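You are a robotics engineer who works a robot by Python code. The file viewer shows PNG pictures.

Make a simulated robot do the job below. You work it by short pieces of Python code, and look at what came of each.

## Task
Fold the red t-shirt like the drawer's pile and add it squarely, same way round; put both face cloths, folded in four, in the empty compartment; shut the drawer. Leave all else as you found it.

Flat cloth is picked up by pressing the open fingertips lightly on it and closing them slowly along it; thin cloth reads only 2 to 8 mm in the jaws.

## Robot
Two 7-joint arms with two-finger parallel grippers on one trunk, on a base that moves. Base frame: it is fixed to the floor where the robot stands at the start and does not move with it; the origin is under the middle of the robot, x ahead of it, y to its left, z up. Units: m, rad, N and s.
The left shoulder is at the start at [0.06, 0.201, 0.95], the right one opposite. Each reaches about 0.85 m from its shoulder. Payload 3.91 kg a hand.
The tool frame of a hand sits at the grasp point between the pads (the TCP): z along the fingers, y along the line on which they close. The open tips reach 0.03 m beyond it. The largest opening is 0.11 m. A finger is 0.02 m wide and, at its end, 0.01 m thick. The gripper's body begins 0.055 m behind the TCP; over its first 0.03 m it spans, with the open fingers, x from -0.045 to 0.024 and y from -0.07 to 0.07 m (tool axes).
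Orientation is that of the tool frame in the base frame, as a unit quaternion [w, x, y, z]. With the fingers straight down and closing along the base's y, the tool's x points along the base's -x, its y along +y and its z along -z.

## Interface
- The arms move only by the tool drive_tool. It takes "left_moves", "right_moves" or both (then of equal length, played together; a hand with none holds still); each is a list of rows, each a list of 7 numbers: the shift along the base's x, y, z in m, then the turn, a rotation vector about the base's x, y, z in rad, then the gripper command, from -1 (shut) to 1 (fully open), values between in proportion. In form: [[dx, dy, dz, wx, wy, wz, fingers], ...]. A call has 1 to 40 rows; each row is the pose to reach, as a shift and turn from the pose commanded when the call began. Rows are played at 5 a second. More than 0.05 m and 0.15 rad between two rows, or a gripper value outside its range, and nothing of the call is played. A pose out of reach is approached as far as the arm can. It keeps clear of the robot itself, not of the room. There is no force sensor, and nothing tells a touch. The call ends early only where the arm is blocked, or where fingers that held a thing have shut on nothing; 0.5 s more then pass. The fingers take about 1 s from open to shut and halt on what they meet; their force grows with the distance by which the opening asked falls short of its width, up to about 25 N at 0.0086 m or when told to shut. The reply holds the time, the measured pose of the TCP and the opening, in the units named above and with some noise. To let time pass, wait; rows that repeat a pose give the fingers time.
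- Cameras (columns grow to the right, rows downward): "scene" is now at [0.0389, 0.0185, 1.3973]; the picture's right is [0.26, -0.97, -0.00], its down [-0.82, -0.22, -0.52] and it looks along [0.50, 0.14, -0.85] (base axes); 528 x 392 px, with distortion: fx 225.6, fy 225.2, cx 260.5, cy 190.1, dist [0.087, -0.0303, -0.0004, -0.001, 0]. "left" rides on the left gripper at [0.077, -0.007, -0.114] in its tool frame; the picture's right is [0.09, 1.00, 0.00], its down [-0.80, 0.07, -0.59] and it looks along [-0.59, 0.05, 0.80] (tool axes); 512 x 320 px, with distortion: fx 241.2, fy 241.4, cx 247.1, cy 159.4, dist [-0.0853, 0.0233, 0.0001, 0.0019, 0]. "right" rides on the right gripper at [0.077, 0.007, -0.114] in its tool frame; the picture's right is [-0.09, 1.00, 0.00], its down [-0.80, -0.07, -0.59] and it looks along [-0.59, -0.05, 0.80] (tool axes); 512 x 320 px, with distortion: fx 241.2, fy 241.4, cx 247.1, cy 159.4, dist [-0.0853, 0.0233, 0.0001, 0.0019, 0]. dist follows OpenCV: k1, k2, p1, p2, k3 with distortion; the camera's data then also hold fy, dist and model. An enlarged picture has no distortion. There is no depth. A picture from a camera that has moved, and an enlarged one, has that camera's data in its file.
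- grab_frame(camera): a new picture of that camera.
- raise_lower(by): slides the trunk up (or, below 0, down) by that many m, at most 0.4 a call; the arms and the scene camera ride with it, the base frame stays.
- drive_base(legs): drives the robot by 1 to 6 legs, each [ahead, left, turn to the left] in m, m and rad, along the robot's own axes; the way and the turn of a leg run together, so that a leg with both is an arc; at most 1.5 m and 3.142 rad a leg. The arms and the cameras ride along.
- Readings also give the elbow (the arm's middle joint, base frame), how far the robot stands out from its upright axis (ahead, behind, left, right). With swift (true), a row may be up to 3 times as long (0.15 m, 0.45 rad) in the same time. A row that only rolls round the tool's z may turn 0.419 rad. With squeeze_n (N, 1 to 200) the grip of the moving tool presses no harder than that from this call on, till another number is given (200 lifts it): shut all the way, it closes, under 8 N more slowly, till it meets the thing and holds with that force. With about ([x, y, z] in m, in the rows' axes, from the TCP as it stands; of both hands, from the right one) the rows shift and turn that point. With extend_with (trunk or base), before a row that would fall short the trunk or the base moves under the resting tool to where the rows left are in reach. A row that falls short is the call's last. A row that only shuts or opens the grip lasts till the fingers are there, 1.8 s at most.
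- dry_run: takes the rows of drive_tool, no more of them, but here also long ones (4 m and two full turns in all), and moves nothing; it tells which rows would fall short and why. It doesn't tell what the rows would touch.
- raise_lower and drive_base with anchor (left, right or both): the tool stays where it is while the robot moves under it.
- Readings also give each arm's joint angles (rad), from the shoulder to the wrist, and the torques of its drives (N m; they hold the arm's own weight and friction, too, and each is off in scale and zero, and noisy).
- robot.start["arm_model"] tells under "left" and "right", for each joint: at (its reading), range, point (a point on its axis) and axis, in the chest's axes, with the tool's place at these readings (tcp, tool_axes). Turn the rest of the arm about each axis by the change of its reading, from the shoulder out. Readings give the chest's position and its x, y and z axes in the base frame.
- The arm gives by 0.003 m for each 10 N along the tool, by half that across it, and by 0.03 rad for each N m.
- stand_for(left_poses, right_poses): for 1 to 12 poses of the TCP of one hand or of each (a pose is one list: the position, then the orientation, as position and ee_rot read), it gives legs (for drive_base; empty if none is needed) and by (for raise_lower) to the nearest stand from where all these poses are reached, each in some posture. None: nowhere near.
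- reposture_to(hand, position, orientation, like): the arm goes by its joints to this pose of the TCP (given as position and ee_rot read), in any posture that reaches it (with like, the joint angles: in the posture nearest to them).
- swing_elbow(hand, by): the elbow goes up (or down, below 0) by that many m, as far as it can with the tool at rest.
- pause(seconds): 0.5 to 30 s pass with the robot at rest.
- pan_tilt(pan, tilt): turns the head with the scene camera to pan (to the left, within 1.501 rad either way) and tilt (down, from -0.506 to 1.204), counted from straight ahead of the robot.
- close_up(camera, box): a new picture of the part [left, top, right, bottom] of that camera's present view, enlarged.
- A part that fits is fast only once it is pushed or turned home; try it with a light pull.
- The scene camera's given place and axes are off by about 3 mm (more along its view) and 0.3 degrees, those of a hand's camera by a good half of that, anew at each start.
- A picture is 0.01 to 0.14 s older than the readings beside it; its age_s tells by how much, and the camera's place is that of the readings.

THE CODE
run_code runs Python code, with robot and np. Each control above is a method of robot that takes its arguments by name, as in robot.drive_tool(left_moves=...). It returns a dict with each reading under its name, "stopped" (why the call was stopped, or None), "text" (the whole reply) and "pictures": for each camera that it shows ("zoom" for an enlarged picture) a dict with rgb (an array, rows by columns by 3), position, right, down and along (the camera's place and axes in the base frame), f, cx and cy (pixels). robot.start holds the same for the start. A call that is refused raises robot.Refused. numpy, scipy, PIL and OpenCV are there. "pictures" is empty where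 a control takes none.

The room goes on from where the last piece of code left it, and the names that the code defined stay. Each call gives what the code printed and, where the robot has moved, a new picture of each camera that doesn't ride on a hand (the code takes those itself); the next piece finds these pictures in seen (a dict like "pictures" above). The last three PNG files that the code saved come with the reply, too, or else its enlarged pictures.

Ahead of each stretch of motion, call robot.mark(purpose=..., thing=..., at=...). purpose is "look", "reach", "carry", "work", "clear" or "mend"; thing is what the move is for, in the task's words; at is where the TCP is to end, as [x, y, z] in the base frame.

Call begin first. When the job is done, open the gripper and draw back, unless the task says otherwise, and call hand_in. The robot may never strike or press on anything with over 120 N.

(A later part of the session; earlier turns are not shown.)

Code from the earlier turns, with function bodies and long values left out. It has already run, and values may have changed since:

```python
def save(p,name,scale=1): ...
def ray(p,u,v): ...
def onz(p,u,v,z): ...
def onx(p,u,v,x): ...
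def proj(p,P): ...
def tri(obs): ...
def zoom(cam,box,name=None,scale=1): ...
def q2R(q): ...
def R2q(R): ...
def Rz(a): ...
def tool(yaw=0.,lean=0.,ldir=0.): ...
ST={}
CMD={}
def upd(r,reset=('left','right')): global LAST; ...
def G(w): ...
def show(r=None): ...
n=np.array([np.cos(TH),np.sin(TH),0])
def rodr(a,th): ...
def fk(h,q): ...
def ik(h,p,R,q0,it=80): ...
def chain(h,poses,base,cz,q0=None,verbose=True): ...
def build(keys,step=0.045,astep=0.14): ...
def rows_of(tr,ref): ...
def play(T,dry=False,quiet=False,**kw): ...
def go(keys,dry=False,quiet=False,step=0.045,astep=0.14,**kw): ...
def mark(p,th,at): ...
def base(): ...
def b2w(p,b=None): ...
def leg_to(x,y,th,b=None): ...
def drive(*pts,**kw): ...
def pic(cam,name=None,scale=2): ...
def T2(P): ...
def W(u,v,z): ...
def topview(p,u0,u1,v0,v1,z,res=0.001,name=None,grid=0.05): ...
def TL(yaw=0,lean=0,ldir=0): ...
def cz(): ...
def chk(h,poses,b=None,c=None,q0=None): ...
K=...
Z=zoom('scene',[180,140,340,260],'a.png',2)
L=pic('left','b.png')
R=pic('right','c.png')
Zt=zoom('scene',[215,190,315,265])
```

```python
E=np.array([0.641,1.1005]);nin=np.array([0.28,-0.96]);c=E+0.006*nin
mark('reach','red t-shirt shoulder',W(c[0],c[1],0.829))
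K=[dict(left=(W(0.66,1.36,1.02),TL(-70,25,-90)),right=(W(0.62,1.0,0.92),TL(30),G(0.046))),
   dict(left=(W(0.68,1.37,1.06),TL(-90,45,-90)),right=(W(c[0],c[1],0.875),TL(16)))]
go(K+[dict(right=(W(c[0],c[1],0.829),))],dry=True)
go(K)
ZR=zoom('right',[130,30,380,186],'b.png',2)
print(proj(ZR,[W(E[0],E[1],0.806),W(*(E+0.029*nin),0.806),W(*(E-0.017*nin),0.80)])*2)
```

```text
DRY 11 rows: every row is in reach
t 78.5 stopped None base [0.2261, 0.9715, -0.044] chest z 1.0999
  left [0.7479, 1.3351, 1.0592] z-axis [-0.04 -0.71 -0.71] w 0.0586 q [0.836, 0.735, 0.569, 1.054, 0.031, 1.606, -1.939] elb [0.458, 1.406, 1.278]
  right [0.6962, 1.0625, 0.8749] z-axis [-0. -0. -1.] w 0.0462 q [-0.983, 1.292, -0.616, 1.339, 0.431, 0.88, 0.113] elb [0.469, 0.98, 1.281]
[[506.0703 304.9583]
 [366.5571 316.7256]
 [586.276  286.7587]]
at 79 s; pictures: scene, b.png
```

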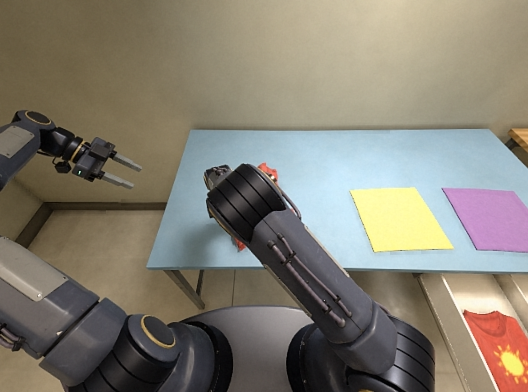

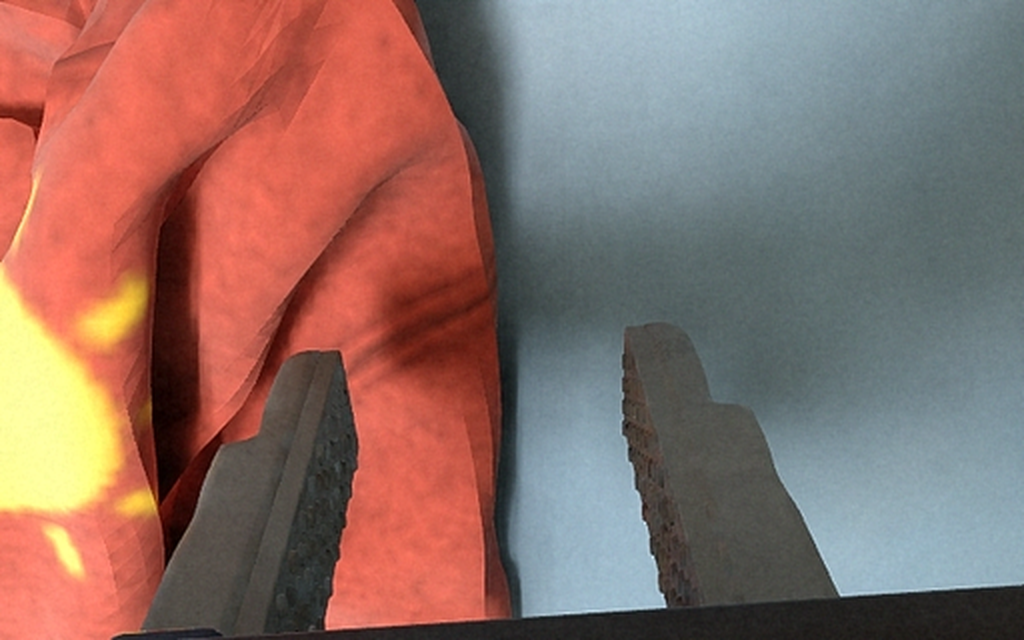

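```python
c=c+np.array([-0.002,0.001])
go([dict(right=(W(c[0],c[1],0.842),)),dict(right=(W(c[0],c[1],0.829),),n=2),dict(right=(None,None,-1),n=6)])
ZR=zoom('right',[130,30,380,186],'b.png',2)
if ST['right'][2]>0.0012:
    mark('work','red t-shirt',W(0.72,0.92,1.34))
    K=[dict(right=(W(0.65,1.08,0.90),TL(10)),step=0.03),
       dict(right=(W(0.71,0.98,1.13),TL(-35,15)),step=0.04),
       dict(right=(W(0.72,0.92,1.34),TL(-80,40)),step=0.04)]
    go(K,dry=True);go(K)
    S=pic('scene','a.png')
```

```text
t 82.7 stopped None base [0.2261, 0.9715, -0.044] chest z 1.1
  left [0.7477, 1.335, 1.0593] z-axis [-0.04 -0.71 -0.71] w 0.0586 q [0.834, 0.735, 0.569, 1.052, 0.031, 1.606, -1.939] elb [0.459, 1.406, 1.278]
  right [0.6955, 1.0641, 0.8335] z-axis [ 0. -0. -1.] w 0.0024 q [-0.946, 1.37, -0.581, 1.321, 0.44, 0.803, 0.11] elb [0.482, 0.987, 1.256]
DRY 17 rows: every row is in reach
t 87.6 stopped None base [0.2261, 0.9715, -0.044] chest z 1.099
  left [0.7478, 1.3349, 1.0592] z-axis [-0.04 -0.71 -0.71] w 0.0586 q [0.836, 0.735, 0.569, 1.051, 0.031, 1.607, -1.939] elb [0.458, 1.405, 1.277]
  right [0.7636, 0.8814, 1.3405] z-axis [ 0.64 -0.03 -0.76] w 0.0023 q [-1.372, 0.761, -1.534, 1.159, 0.415, 1.164, 1.417] elb [0.33, 0.894, 1.408]
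at 88 s; pictures: scene, b.png, a.png
```

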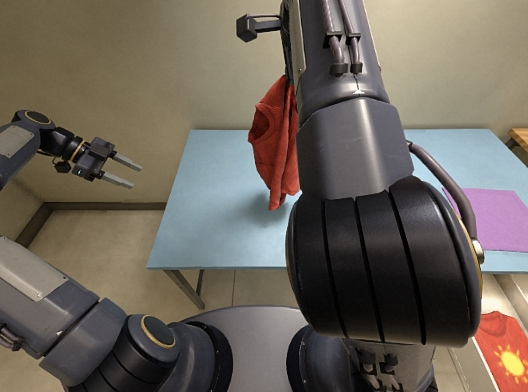

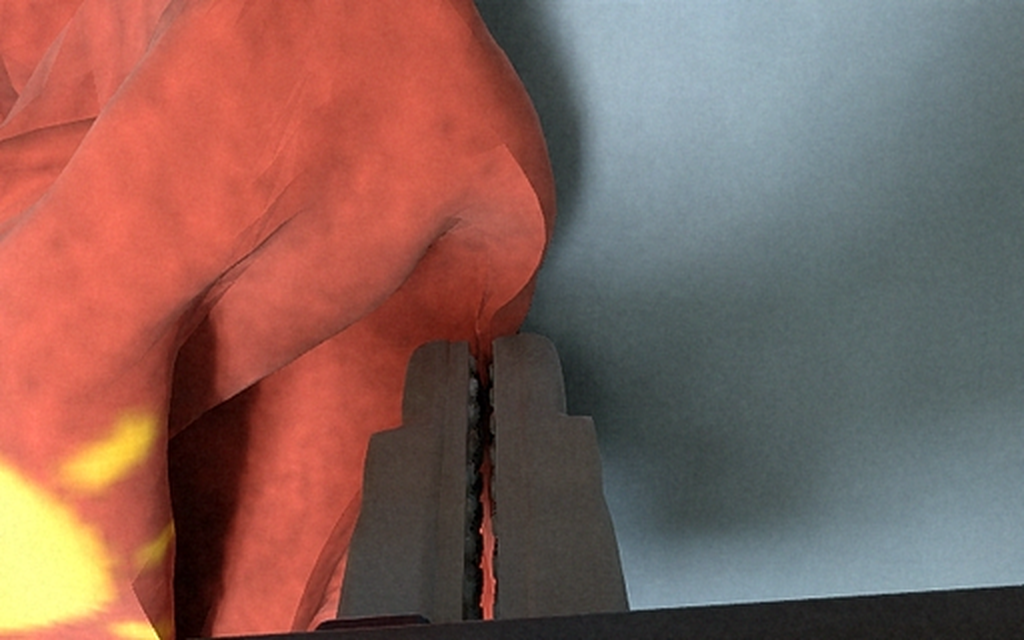

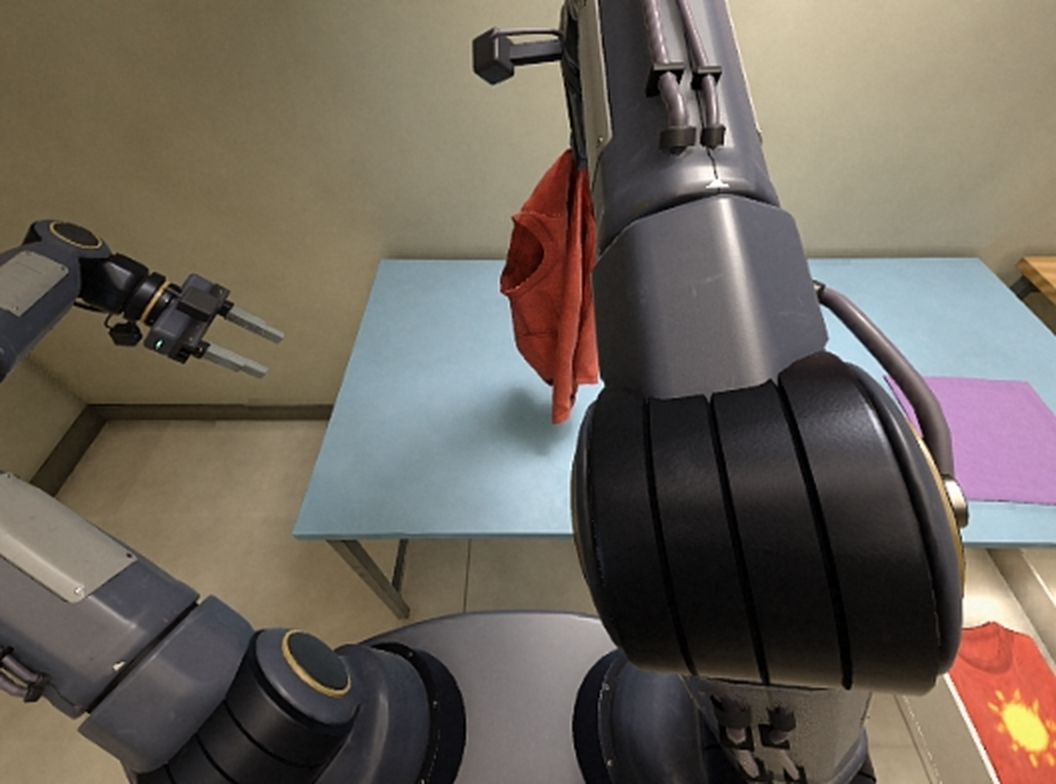

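```python
Zs1=zoom('scene',[215,90,330,220],'a.png',2)
print(Zs1['rgb'].shape)
mark('reach','red t-shirt shoulder',W(0.72,1.0,1.08))
K=[dict(left=(W(0.71,1.13,1.08),TL(-90,85,-90),G(0.08)))]
go(K,dry=True);go(K)
Zs1=zoom('scene',[215,90,330,220],'a.png',2)
L=pic('left','b.png')
ZL=zoom('left',[100,0,400,188],'c.png',2)
```

```text
(393, 528, 3)
DRY 6 rows: every row is in reach
t 93.1 stopped None base [0.2261, 0.9715, -0.044] chest z 1.099
  left [0.766, 1.0931, 1.0793] z-axis [-0.05 -1.   -0.08] w 0.0794 q [0.761, 0.962, 0.822, 1.41, 0.503, 1.229, -1.95] elb [0.507, 1.406, 1.215]
  right [0.7638, 0.8817, 1.3405] z-axis [ 0.64 -0.03 -0.77] w 0.0023 q [-1.374, 0.761, -1.534, 1.157, 0.415, 1.164, 1.419] elb [0.33, 0.895, 1.408]
at 94 s; pictures: scene, a.png, b.png, c.png
```

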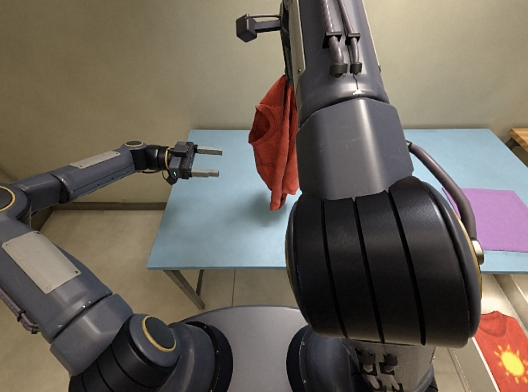

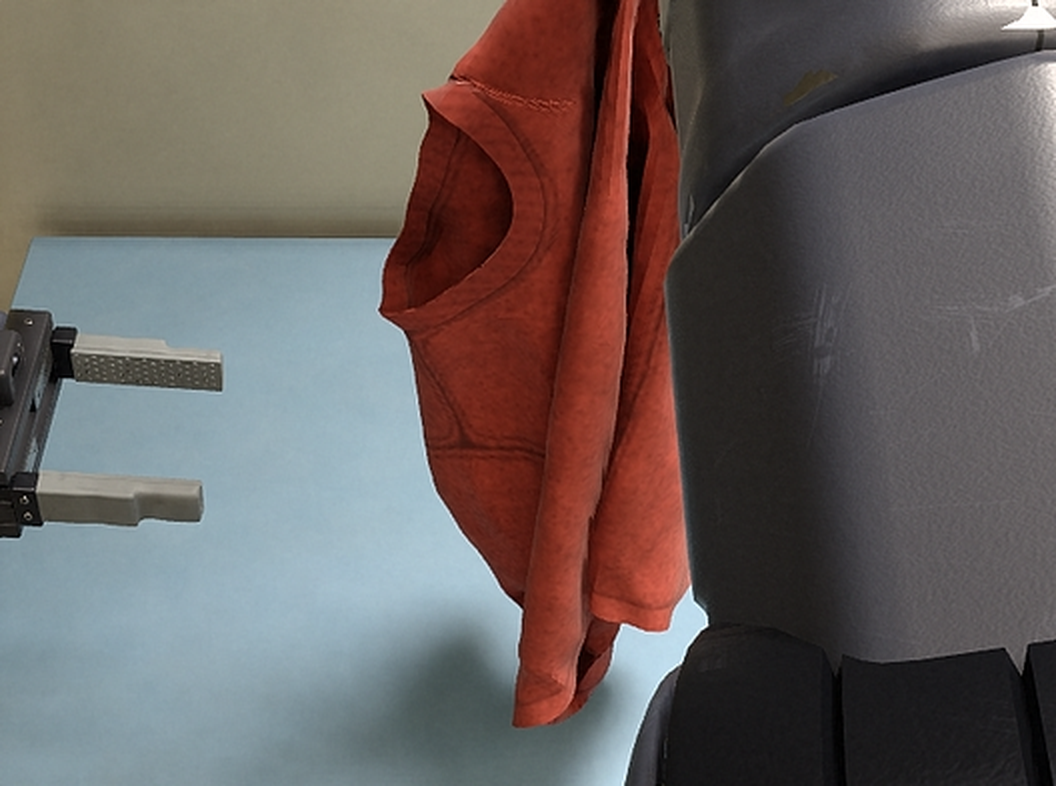

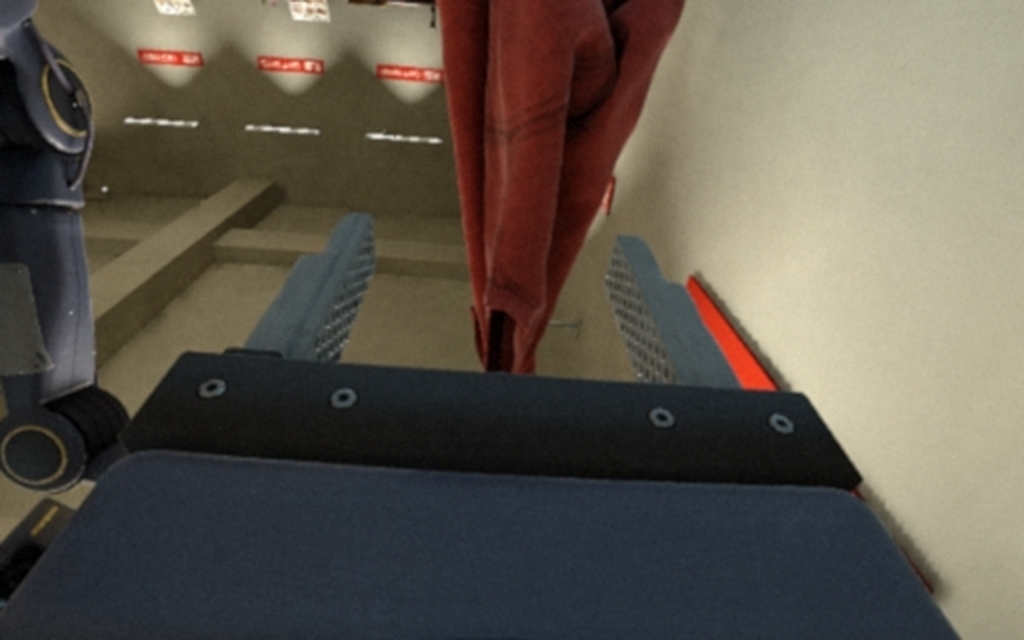

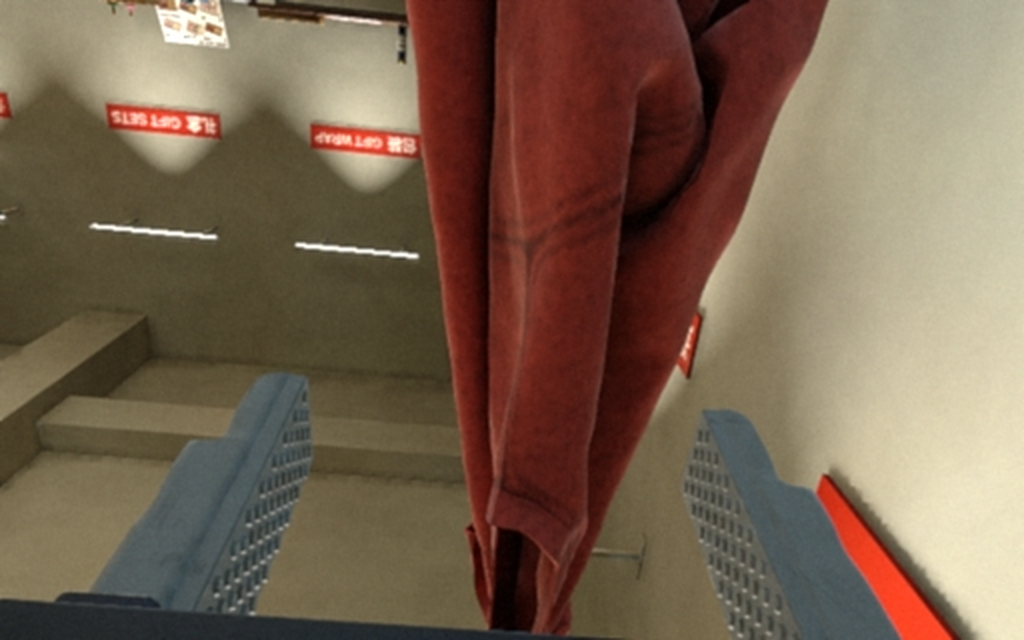

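```python
J,e=tri([(Zs1,465/2,445/2),(ZL,528/2,248/2)]);print('junction',T2(J),e)
for nm,a,b in [('neckpt',(415,335),(500,480)),('collar tip',(381,312),(555,565)),('seam back',(430,452),(620,202)),('seam front',(545,452),(492,235))]:
    X,e=tri([(Zs1,a[0]/2,a[1]/2),(ZL,b[0]/2,b[1]/2)]);print(nm,T2(X),e)
print('right tip',T2(ST['right'][0]+ST['right'][1].apply([0,0,0.025])))
```

```text
junction [0.7182 0.9799 1.0624] [0.0002, 0.0002]
neckpt [0.715  1.0034 1.1368] [0.0006, 0.0006]
collar tip [0.7304 1.0242 1.148 ] [0.0102, 0.0102]
seam back [0.7405 0.9989 1.0405] [0.0043, 0.0043]
seam front [0.7071 0.9402 1.0671] [0.0011, 0.0011]
right tip [0.7349 0.9188 1.3214]
at 94 s; pictures: none, as the robot has not moved
```

```python
Rl=Rz(np.radians(22))*TL(-90,88,-90); d=Rl.apply([0,0,1])
gL=J+[0,0,0.002]-d*0.013
mark('reach','red t-shirt shoulder',gL)
K=[dict(left=(gL-d*0.07,Rl,G(0.085))),dict(left=(gL,),step=0.025)]
go(K,dry=True);go(K)
ZL=zoom('left',[100,0,400,188],'b.png',2)
Zs1=zoom('scene',[215,90,330,220],'a.png',2)
```

```text
DRY 6 rows: every row is in reach
t 95.3 stopped None base [0.2261, 0.9715, -0.044] chest z 1.099
  left [0.7622, 0.9557, 1.0641] z-axis [ 0.33 -0.94 -0.03] w 0.0835 q [0.757, 1.169, 1.094, 1.826, 0.85, 0.309, -2.363] elb [0.533, 1.405, 1.15]
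  right [0.7635, 0.8817, 1.3406] z-axis [ 0.64 -0.03 -0.77] w 0.0023 q [-1.374, 0.761, -1.534, 1.157, 0.415, 1.164, 1.419] elb [0.33, 0.895, 1.407]
at 95 s; pictures: scene, b.png, a.png
```

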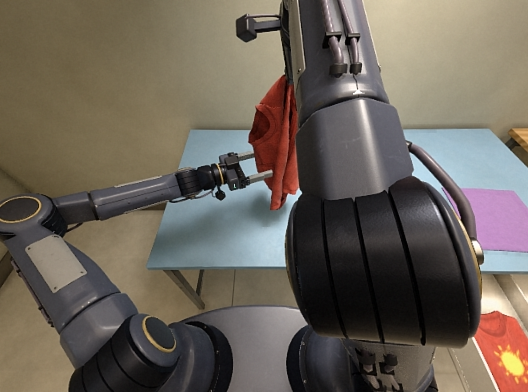

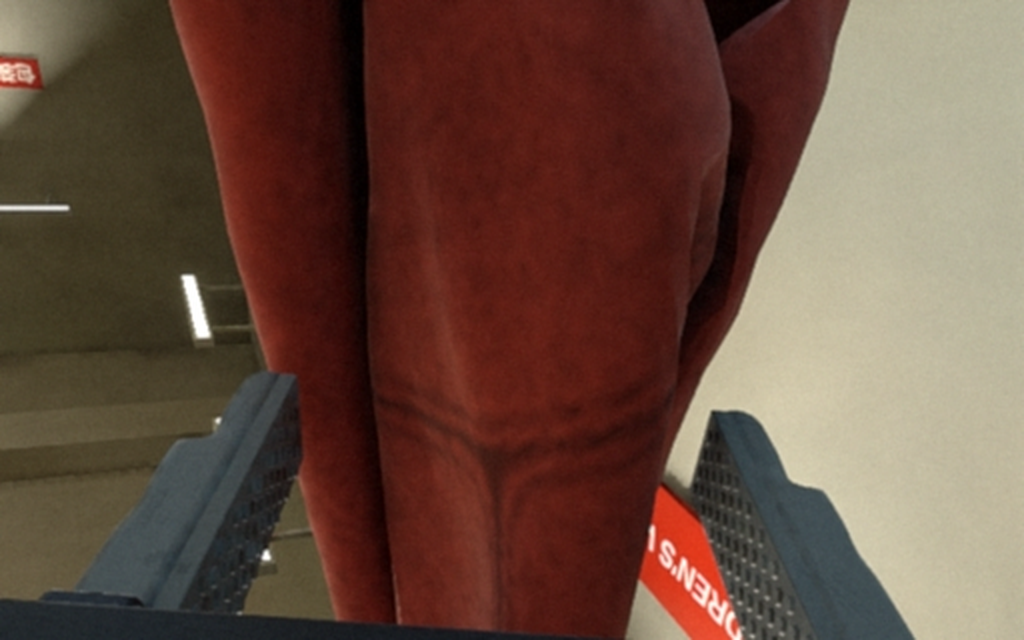

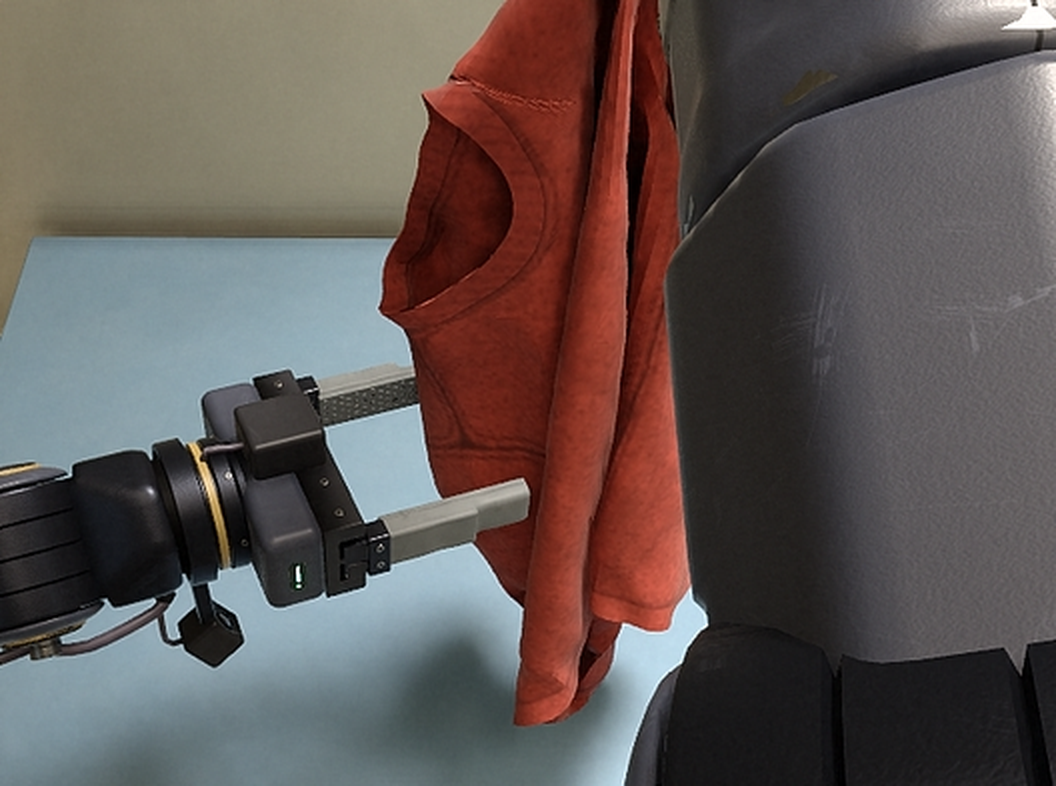

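```python
go([dict(left=(None,None,-1),n=5)])
def tip(h,d=0.022): return CMD[h][0]+CMD[h][1].apply([0,0,d])
def at_tip(P,R,d=0.022): return np.array(P)-R.apply([0,0,d])
print(T2(tip('left')),T2(tip('right')),np.linalg.norm(tip('left')-tip('right')))
if ST['left'][2]>0.001:
    Rr=TL(-90,40,0)
    K=[]
    for a,Rl_,pr in [(35,Rz(np.radians(25))*TL(-90,75,-90),(0.74,0.90,1.32)),(62,TL(-80,50,-50),(0.76,0.875,1.32)),(90,TL(-90,40,0),(0.78,0.855,1.32))]:
        pl=np.array(pr)+0.245*np.array([0,np.sin(np.radians(a)),-np.cos(np.radians(a))])
        K.append(dict(left=(at_tip(W(*pl),Rl_),Rl_),right=(at_tip(W(*pr),Rr),Rr),step=0.035))
    mark('work','red t-shirt',K[-1]['left'][0])
    go(K,dry=True);go(K)
    S=pic('scene','a.png')
```

```text
t 98.6 stopped None base [0.2261, 0.9715, -0.044] chest z 1.099
  left [0.7618, 0.9555, 1.0638] z-axis [ 0.33 -0.94 -0.03] w 0.0028 q [0.759, 1.175, 1.096, 1.827, 0.85, 0.307, -2.361] elb [0.533, 1.405, 1.148]
  right [0.7637, 0.8815, 1.3405] z-axis [ 0.64 -0.03 -0.77] w 0.0023 q [-1.372, 0.761, -1.534, 1.157, 0.415, 1.164, 1.419] elb [0.33, 0.895, 1.407]
[0.7216 0.9715 1.0641] [0.7341 0.92   1.3231] 0.2644576482322187
DRY 14 rows: every row is in reach
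t 102.8 stopped None base [0.2261, 0.9715, -0.044] chest z 1.0991
  left [0.8199, 1.0604, 1.336] z-axis [ 0.64 -0.04 -0.77] w 0.0028 q [-0.368, 0.426, 0.22, 1.042, -0.721, 1.237, -1.073] elb [0.429, 1.221, 1.406]
  right [0.8071, 0.8151, 1.337] z-axis [ 0.64 -0.04 -0.76] w 0.0023 q [-1.148, 0.744, -1.496, 1.065, 0.503, 1.164, 1.447] elb [0.377, 0.872, 1.405]
at 104 s; pictures: scene, a.png
```

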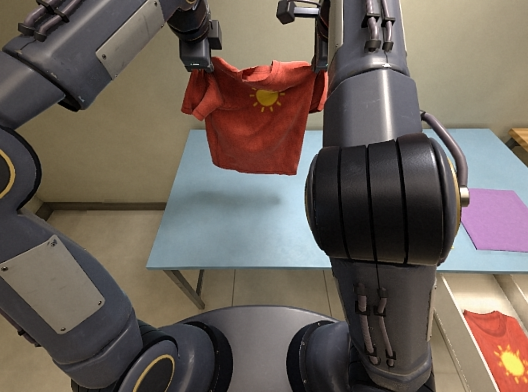

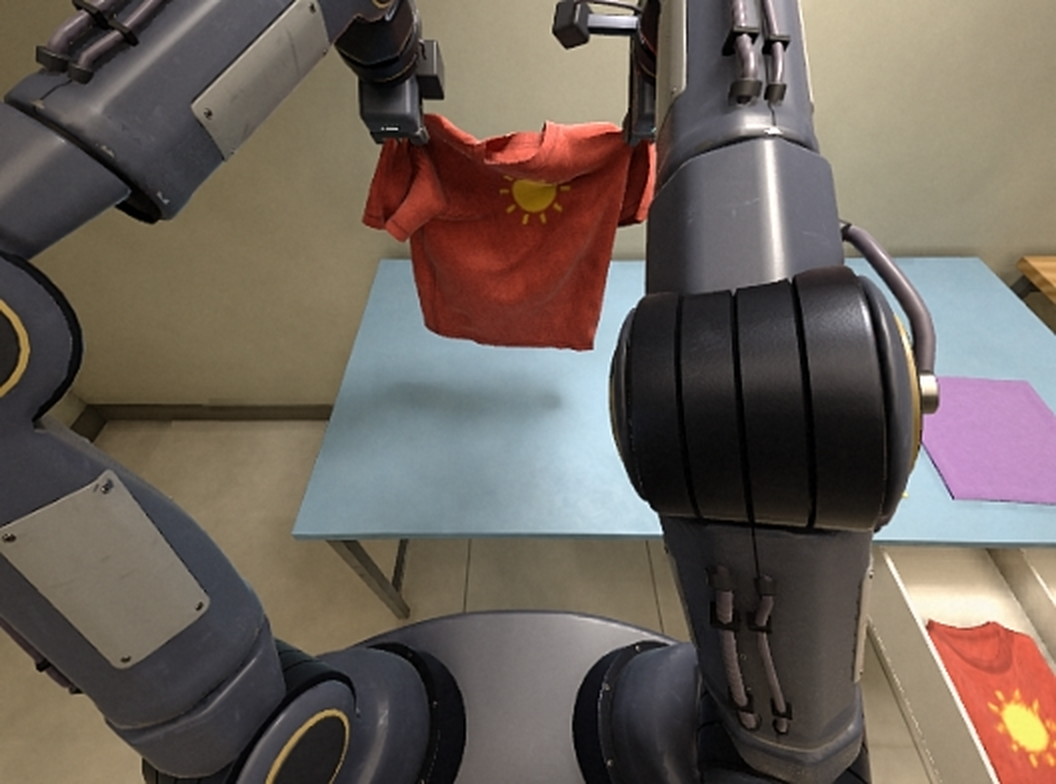

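```python
Z=zoom('scene',[170,50,340,178],'a.png',2)
def onu(p,a,b,u):
    o,d=ray(p,a,b); return T2(o+d*(u-o@n)/(d@n))
for a,b in [(212,163),(297,175),(205,119),(311,115),(181,110),(272,62),(243,78)]: print(a,b,onu(S,a,b,0.785))
L=pic('left','b.png');R=pic('right','c.png')
```

```text
212 163 [0.785  1.1515 0.9999]
297 175 [0.785  0.8506 0.9408]
205 119 [0.785  1.141  1.1735]
311 115 [0.785  0.8441 1.188 ]
181 110 [0.785  1.2003 1.2001]
272 62 [0.785  0.9579 1.3232]
243 78 [0.785  1.0265 1.2876]
at 104 s; pictures: a.png, b.png, c.png
```

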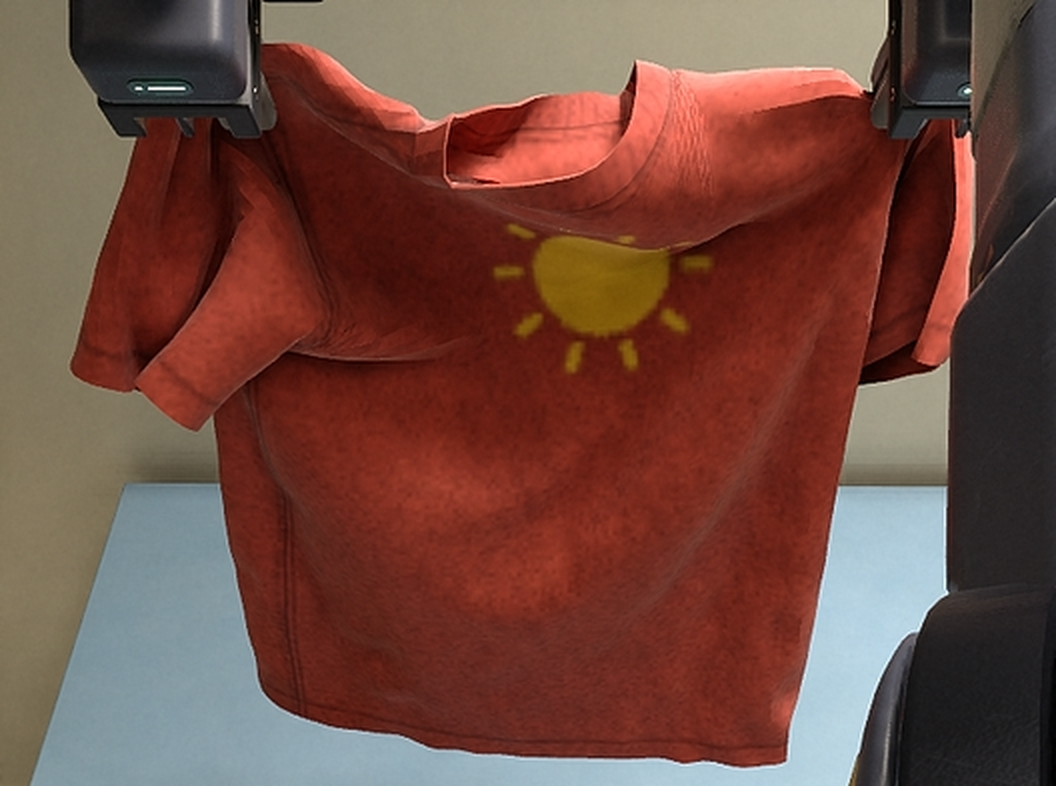

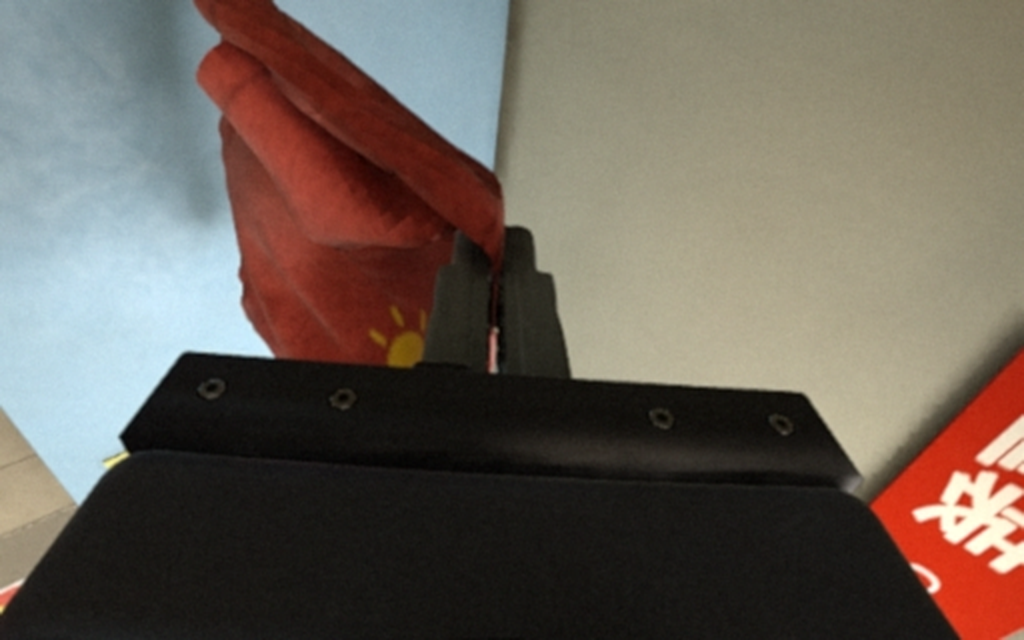

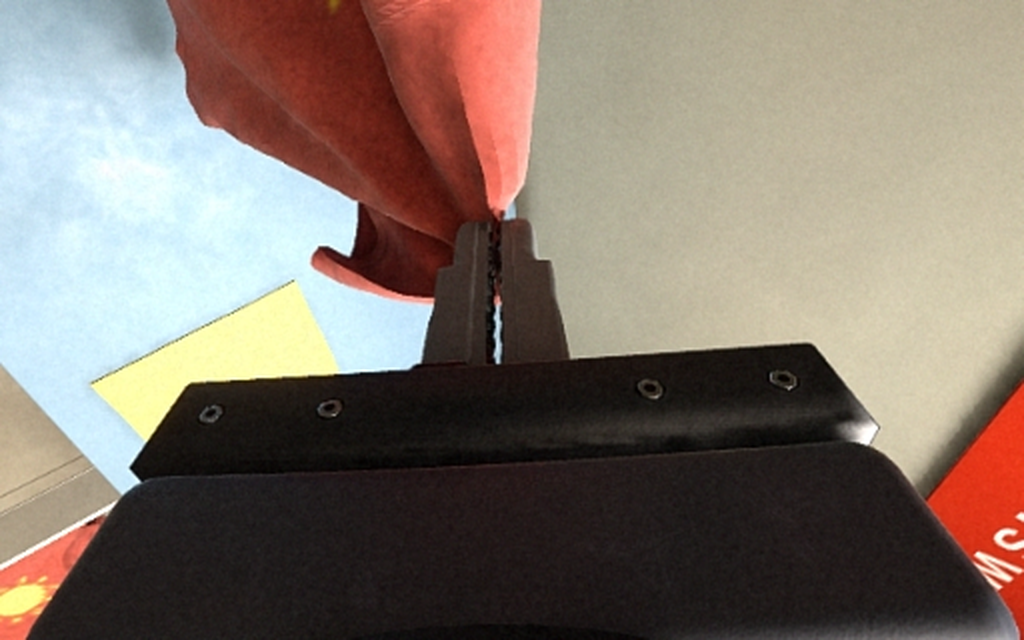

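```python
VC=0.985;HW=0.134
def pair(u,z,lean,hw=HW,vc=VC,**k):
    R_=TL(-90,lean,0)
    return dict(left=(at_tip(W(u,vc+hw,z),R_),R_),right=(at_tip(W(u,vc-hw,z),R_),R_),**k)
K1=[pair(0.92,1.29,55,step=0.04),pair(1.035,1.245,68,step=0.03)]
K2=[pair(1.02,1.195,66,step=0.03),pair(0.80,1.01,48,step=0.035),pair(0.60,0.84,28,step=0.035),pair(0.55,0.815,24,step=0.025)]
go(K1+K2,dry=True)
mark('work','red t-shirt',K2[-1]['left'][0])
go(K1)
Z=zoom('scene',[195,35,325,150],'a.png',2)
```

```text
DRY 31 rows: every row is in reach
t 106.6 stopped None base [0.2261, 0.9715, -0.044] chest z 1.0992
  left [1.0696, 1.067, 1.2524] z-axis [ 0.92 -0.05 -0.38] w 0.0028 q [-0.202, 1.025, 0.147, 0.487, -0.848, 0.578, -1.162] elb [0.579, 1.162, 1.284]
  right [1.0556, 0.799, 1.2531] z-axis [ 0.92 -0.05 -0.38] w 0.0023 q [-0.482, 1.155, -1.199, 0.508, 0.791, 0.567, 1.47] elb [0.557, 0.842, 1.277]
at 107 s; pictures: scene, a.png
```

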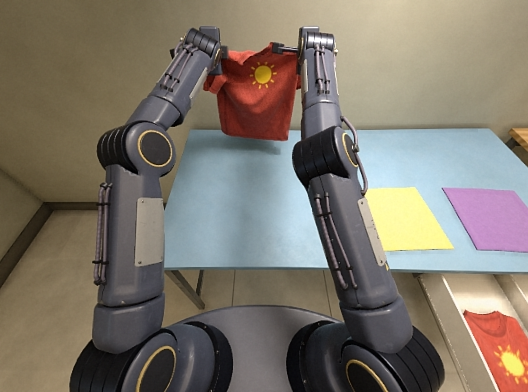

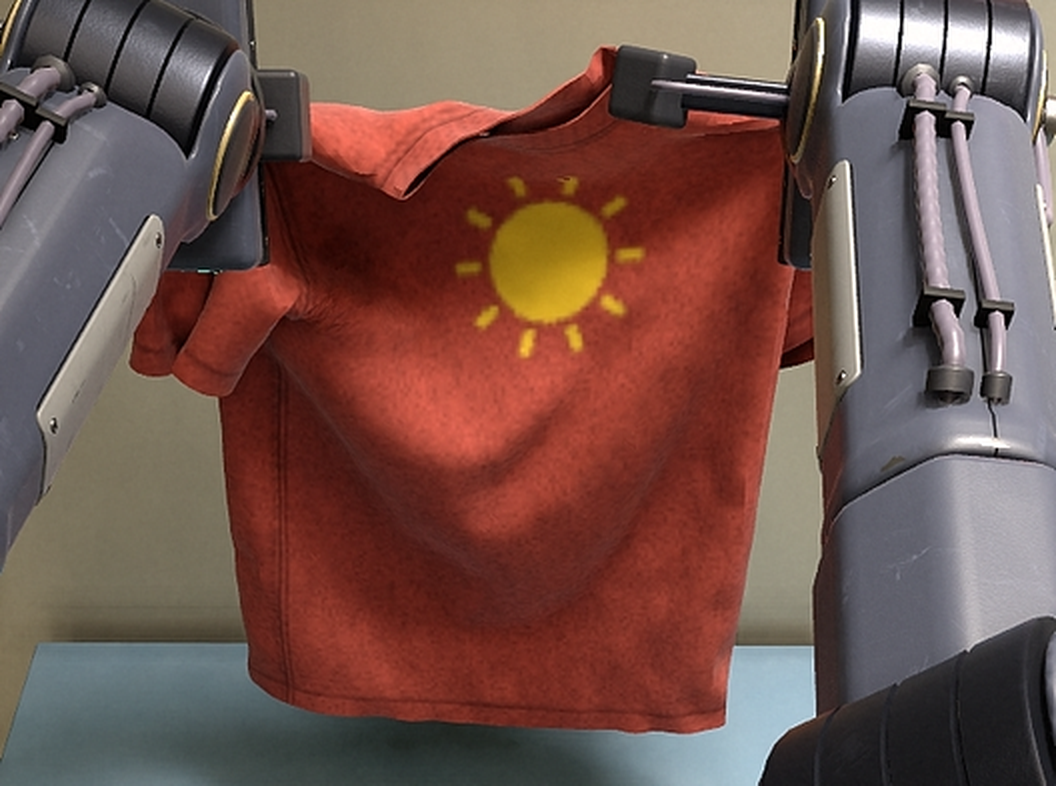

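```python
go(K2)
Z=zoom('scene',[185,140,345,260],'a.png',2)
L=pic('left','b.png');R=pic('right','c.png')
```

```text
t 113.9 stopped None base [0.2261, 0.9715, -0.044] chest z 1.0993
  left [0.5957, 1.0897, 0.8342] z-axis [ 0.41 -0.02 -0.91] w 0.0028 q [-1.047, 1.312, -0.929, 2.389, -0.637, -0.613, -0.323] elb [0.45, 0.925, 1.278]
  right [0.5816, 0.8215, 0.8362] z-axis [ 0.41 -0.02 -0.91] w 0.0023 q [-0.356, 0.895, -0.18, 2.395, 0.565, -0.553, 1.227] elb [0.527, 0.769, 1.33]
at 114 s; pictures: scene, a.png, b.png, c.png
```

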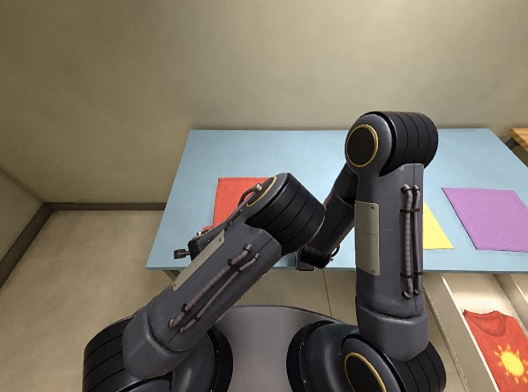

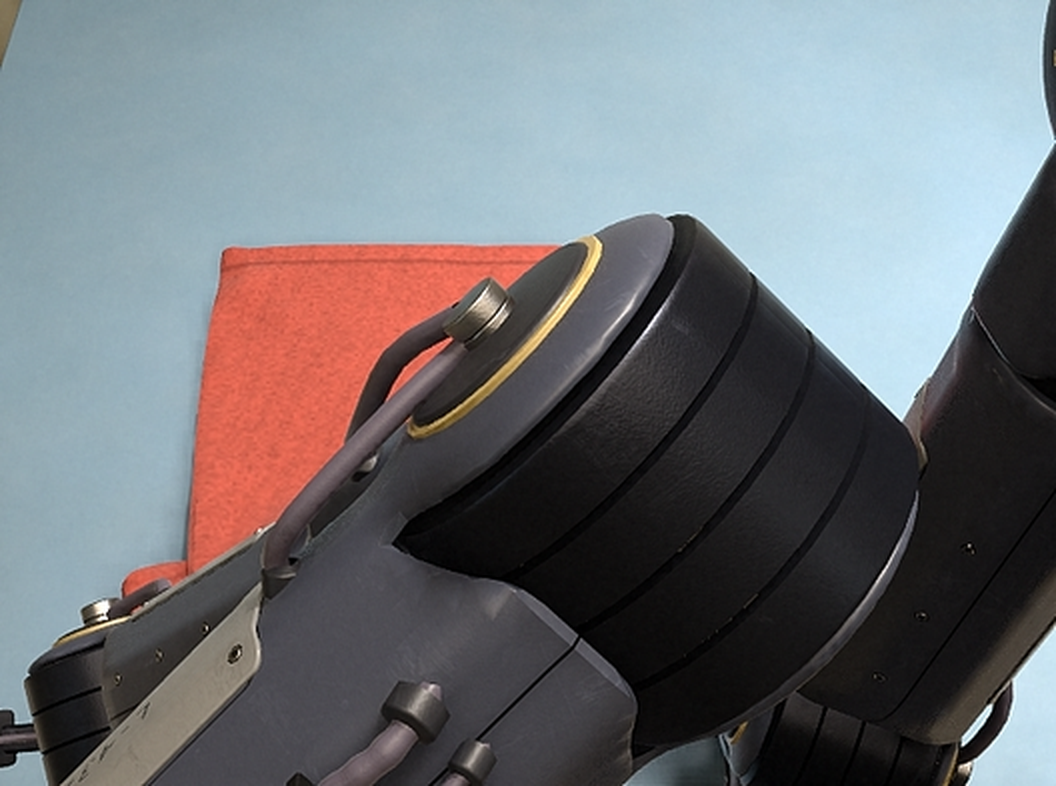

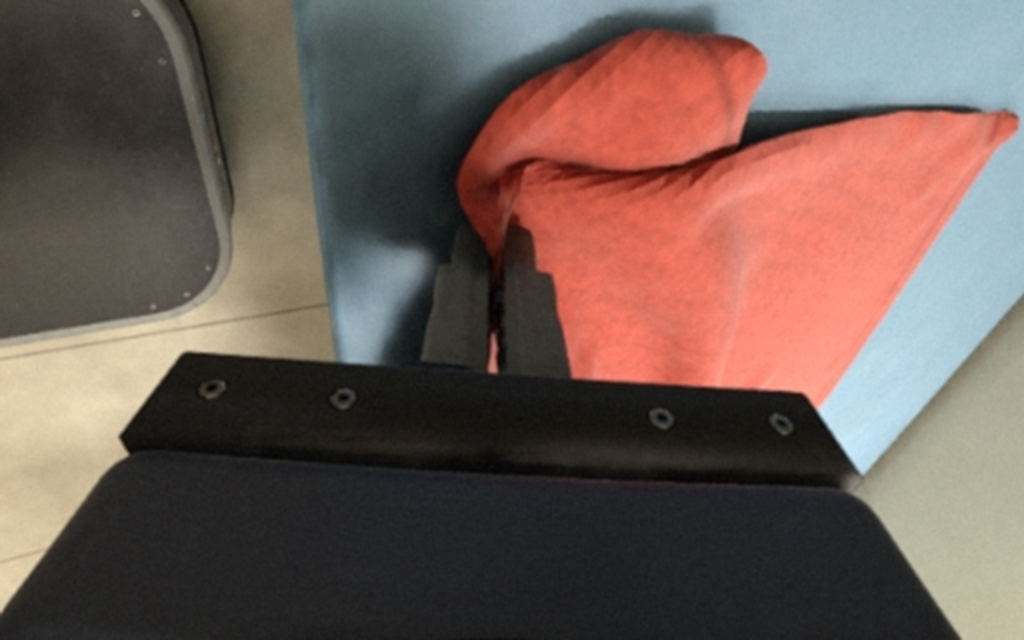

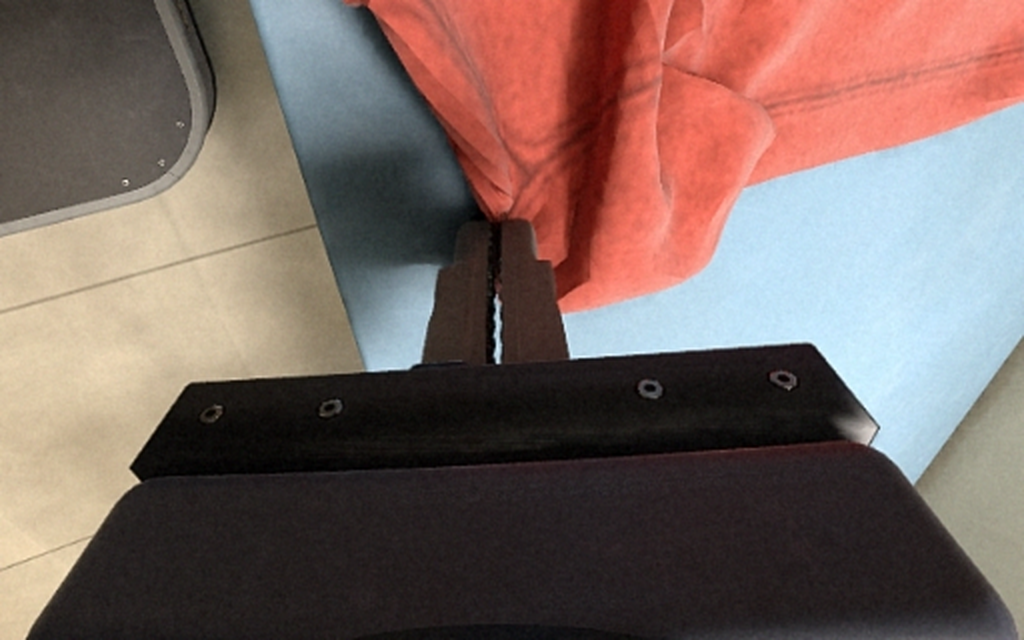

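```python
mark('clear','red t-shirt',W(0.60,1.28,0.95))
zl=CMD['left'][1].apply([0,0,1])
K=[dict(left=(None,None,G(0.018)),right=(None,None,G(0.018))),
   dict(left=(CMD['left'][0]-zl*0.015-n*0.015,),right=(CMD['right'][0]-zl*0.015-n*0.015,)),
   dict(left=(CMD['left'][0]-zl*0.03-n*0.015+[0,0,0.035],TL(-90,17)),right=(CMD['right'][0]-zl*0.03-n*0.015+[0,0,0.035],TL(-90,17))),
   dict(left=(W(0.60,1.28,0.95),TL(-40,0),G(0.05)),right=(W(0.60,0.70,0.95),TL(-30,0),G(0.05)))]
go(K)
Z=zoom('scene',[180,150,340,270],'a.png',2)
_=topview(Z,0.48,1.0,0.70,1.27,0.806,res=0.0006,name='b.png')
```

```text
t 122.9 stopped None base [0.2262, 0.9715, -0.044] chest z 1.099
  left [0.6634, 1.2488, 0.9495] z-axis [ 0. -0. -1.] w 0.0496 q [0.093, 0.449, -0.129, 1.902, -0.414, 0.763, -0.618] elb [0.447, 1.279, 1.381]
  right [0.6334, 0.6696, 0.9504] z-axis [-0.  0. -1.] w 0.0503 q [-0.538, 0.621, -0.916, 1.932, 0.218, 0.717, 0.115] elb [0.4481, 0.759, 1.392]
at 123 s; pictures: scene, a.png, b.png
```

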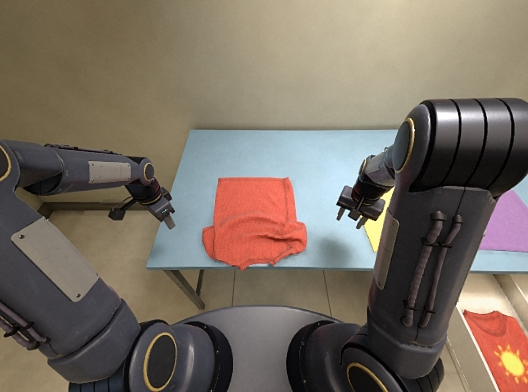

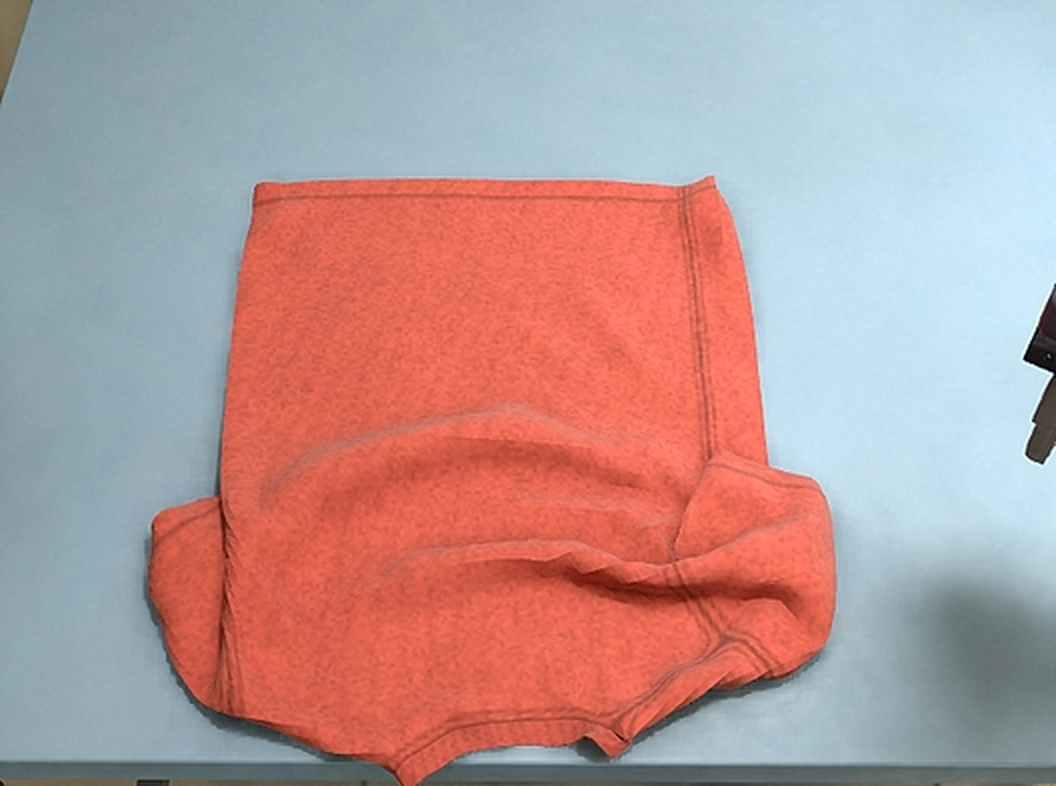

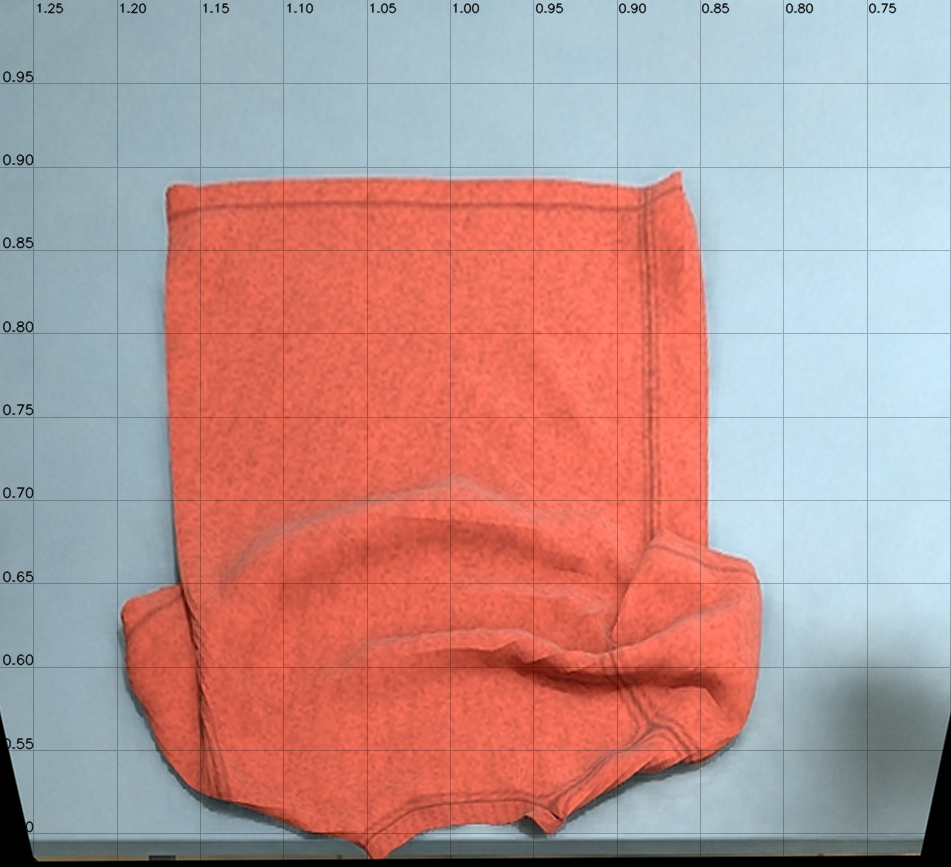

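```python
Zf=zoom('scene',[255,205,315,250])
Zg=zoom('scene',[195,210,255,255])
mark('reach','red t-shirt sleeves',W(0.66,0.86,0.84))
go([dict(left=(W(0.63,1.20,0.89),TL(0),G(0.05)),right=(W(0.66,0.85,0.90),TL(0),G(0.06)))])
ZR=zoom('right',[110,10,390,185],'a.png',2)
ZL=zoom('left',[110,10,390,185],'b.png',2)
save(Zf,'c.png',2)
```

```text
t 125.0 stopped None base [0.2261, 0.9715, -0.044] chest z 1.099
  left [0.6891, 1.1674, 0.8892] z-axis [ 0.  0. -1.] w 0.0496 q [-0.187, 0.712, -0.295, 1.859, -0.291, 0.592, 0.192] elb [0.515, 1.208, 1.353]
  right [0.7014, 0.8149, 0.9003] z-axis [ 0. -0. -1.] w 0.0602 q [-0.592, 0.897, -0.618, 1.73, 0.199, 0.682, 0.009] elb [0.501, 0.822, 1.348]
at 125 s; pictures: scene, a.png, b.png, c.png
```

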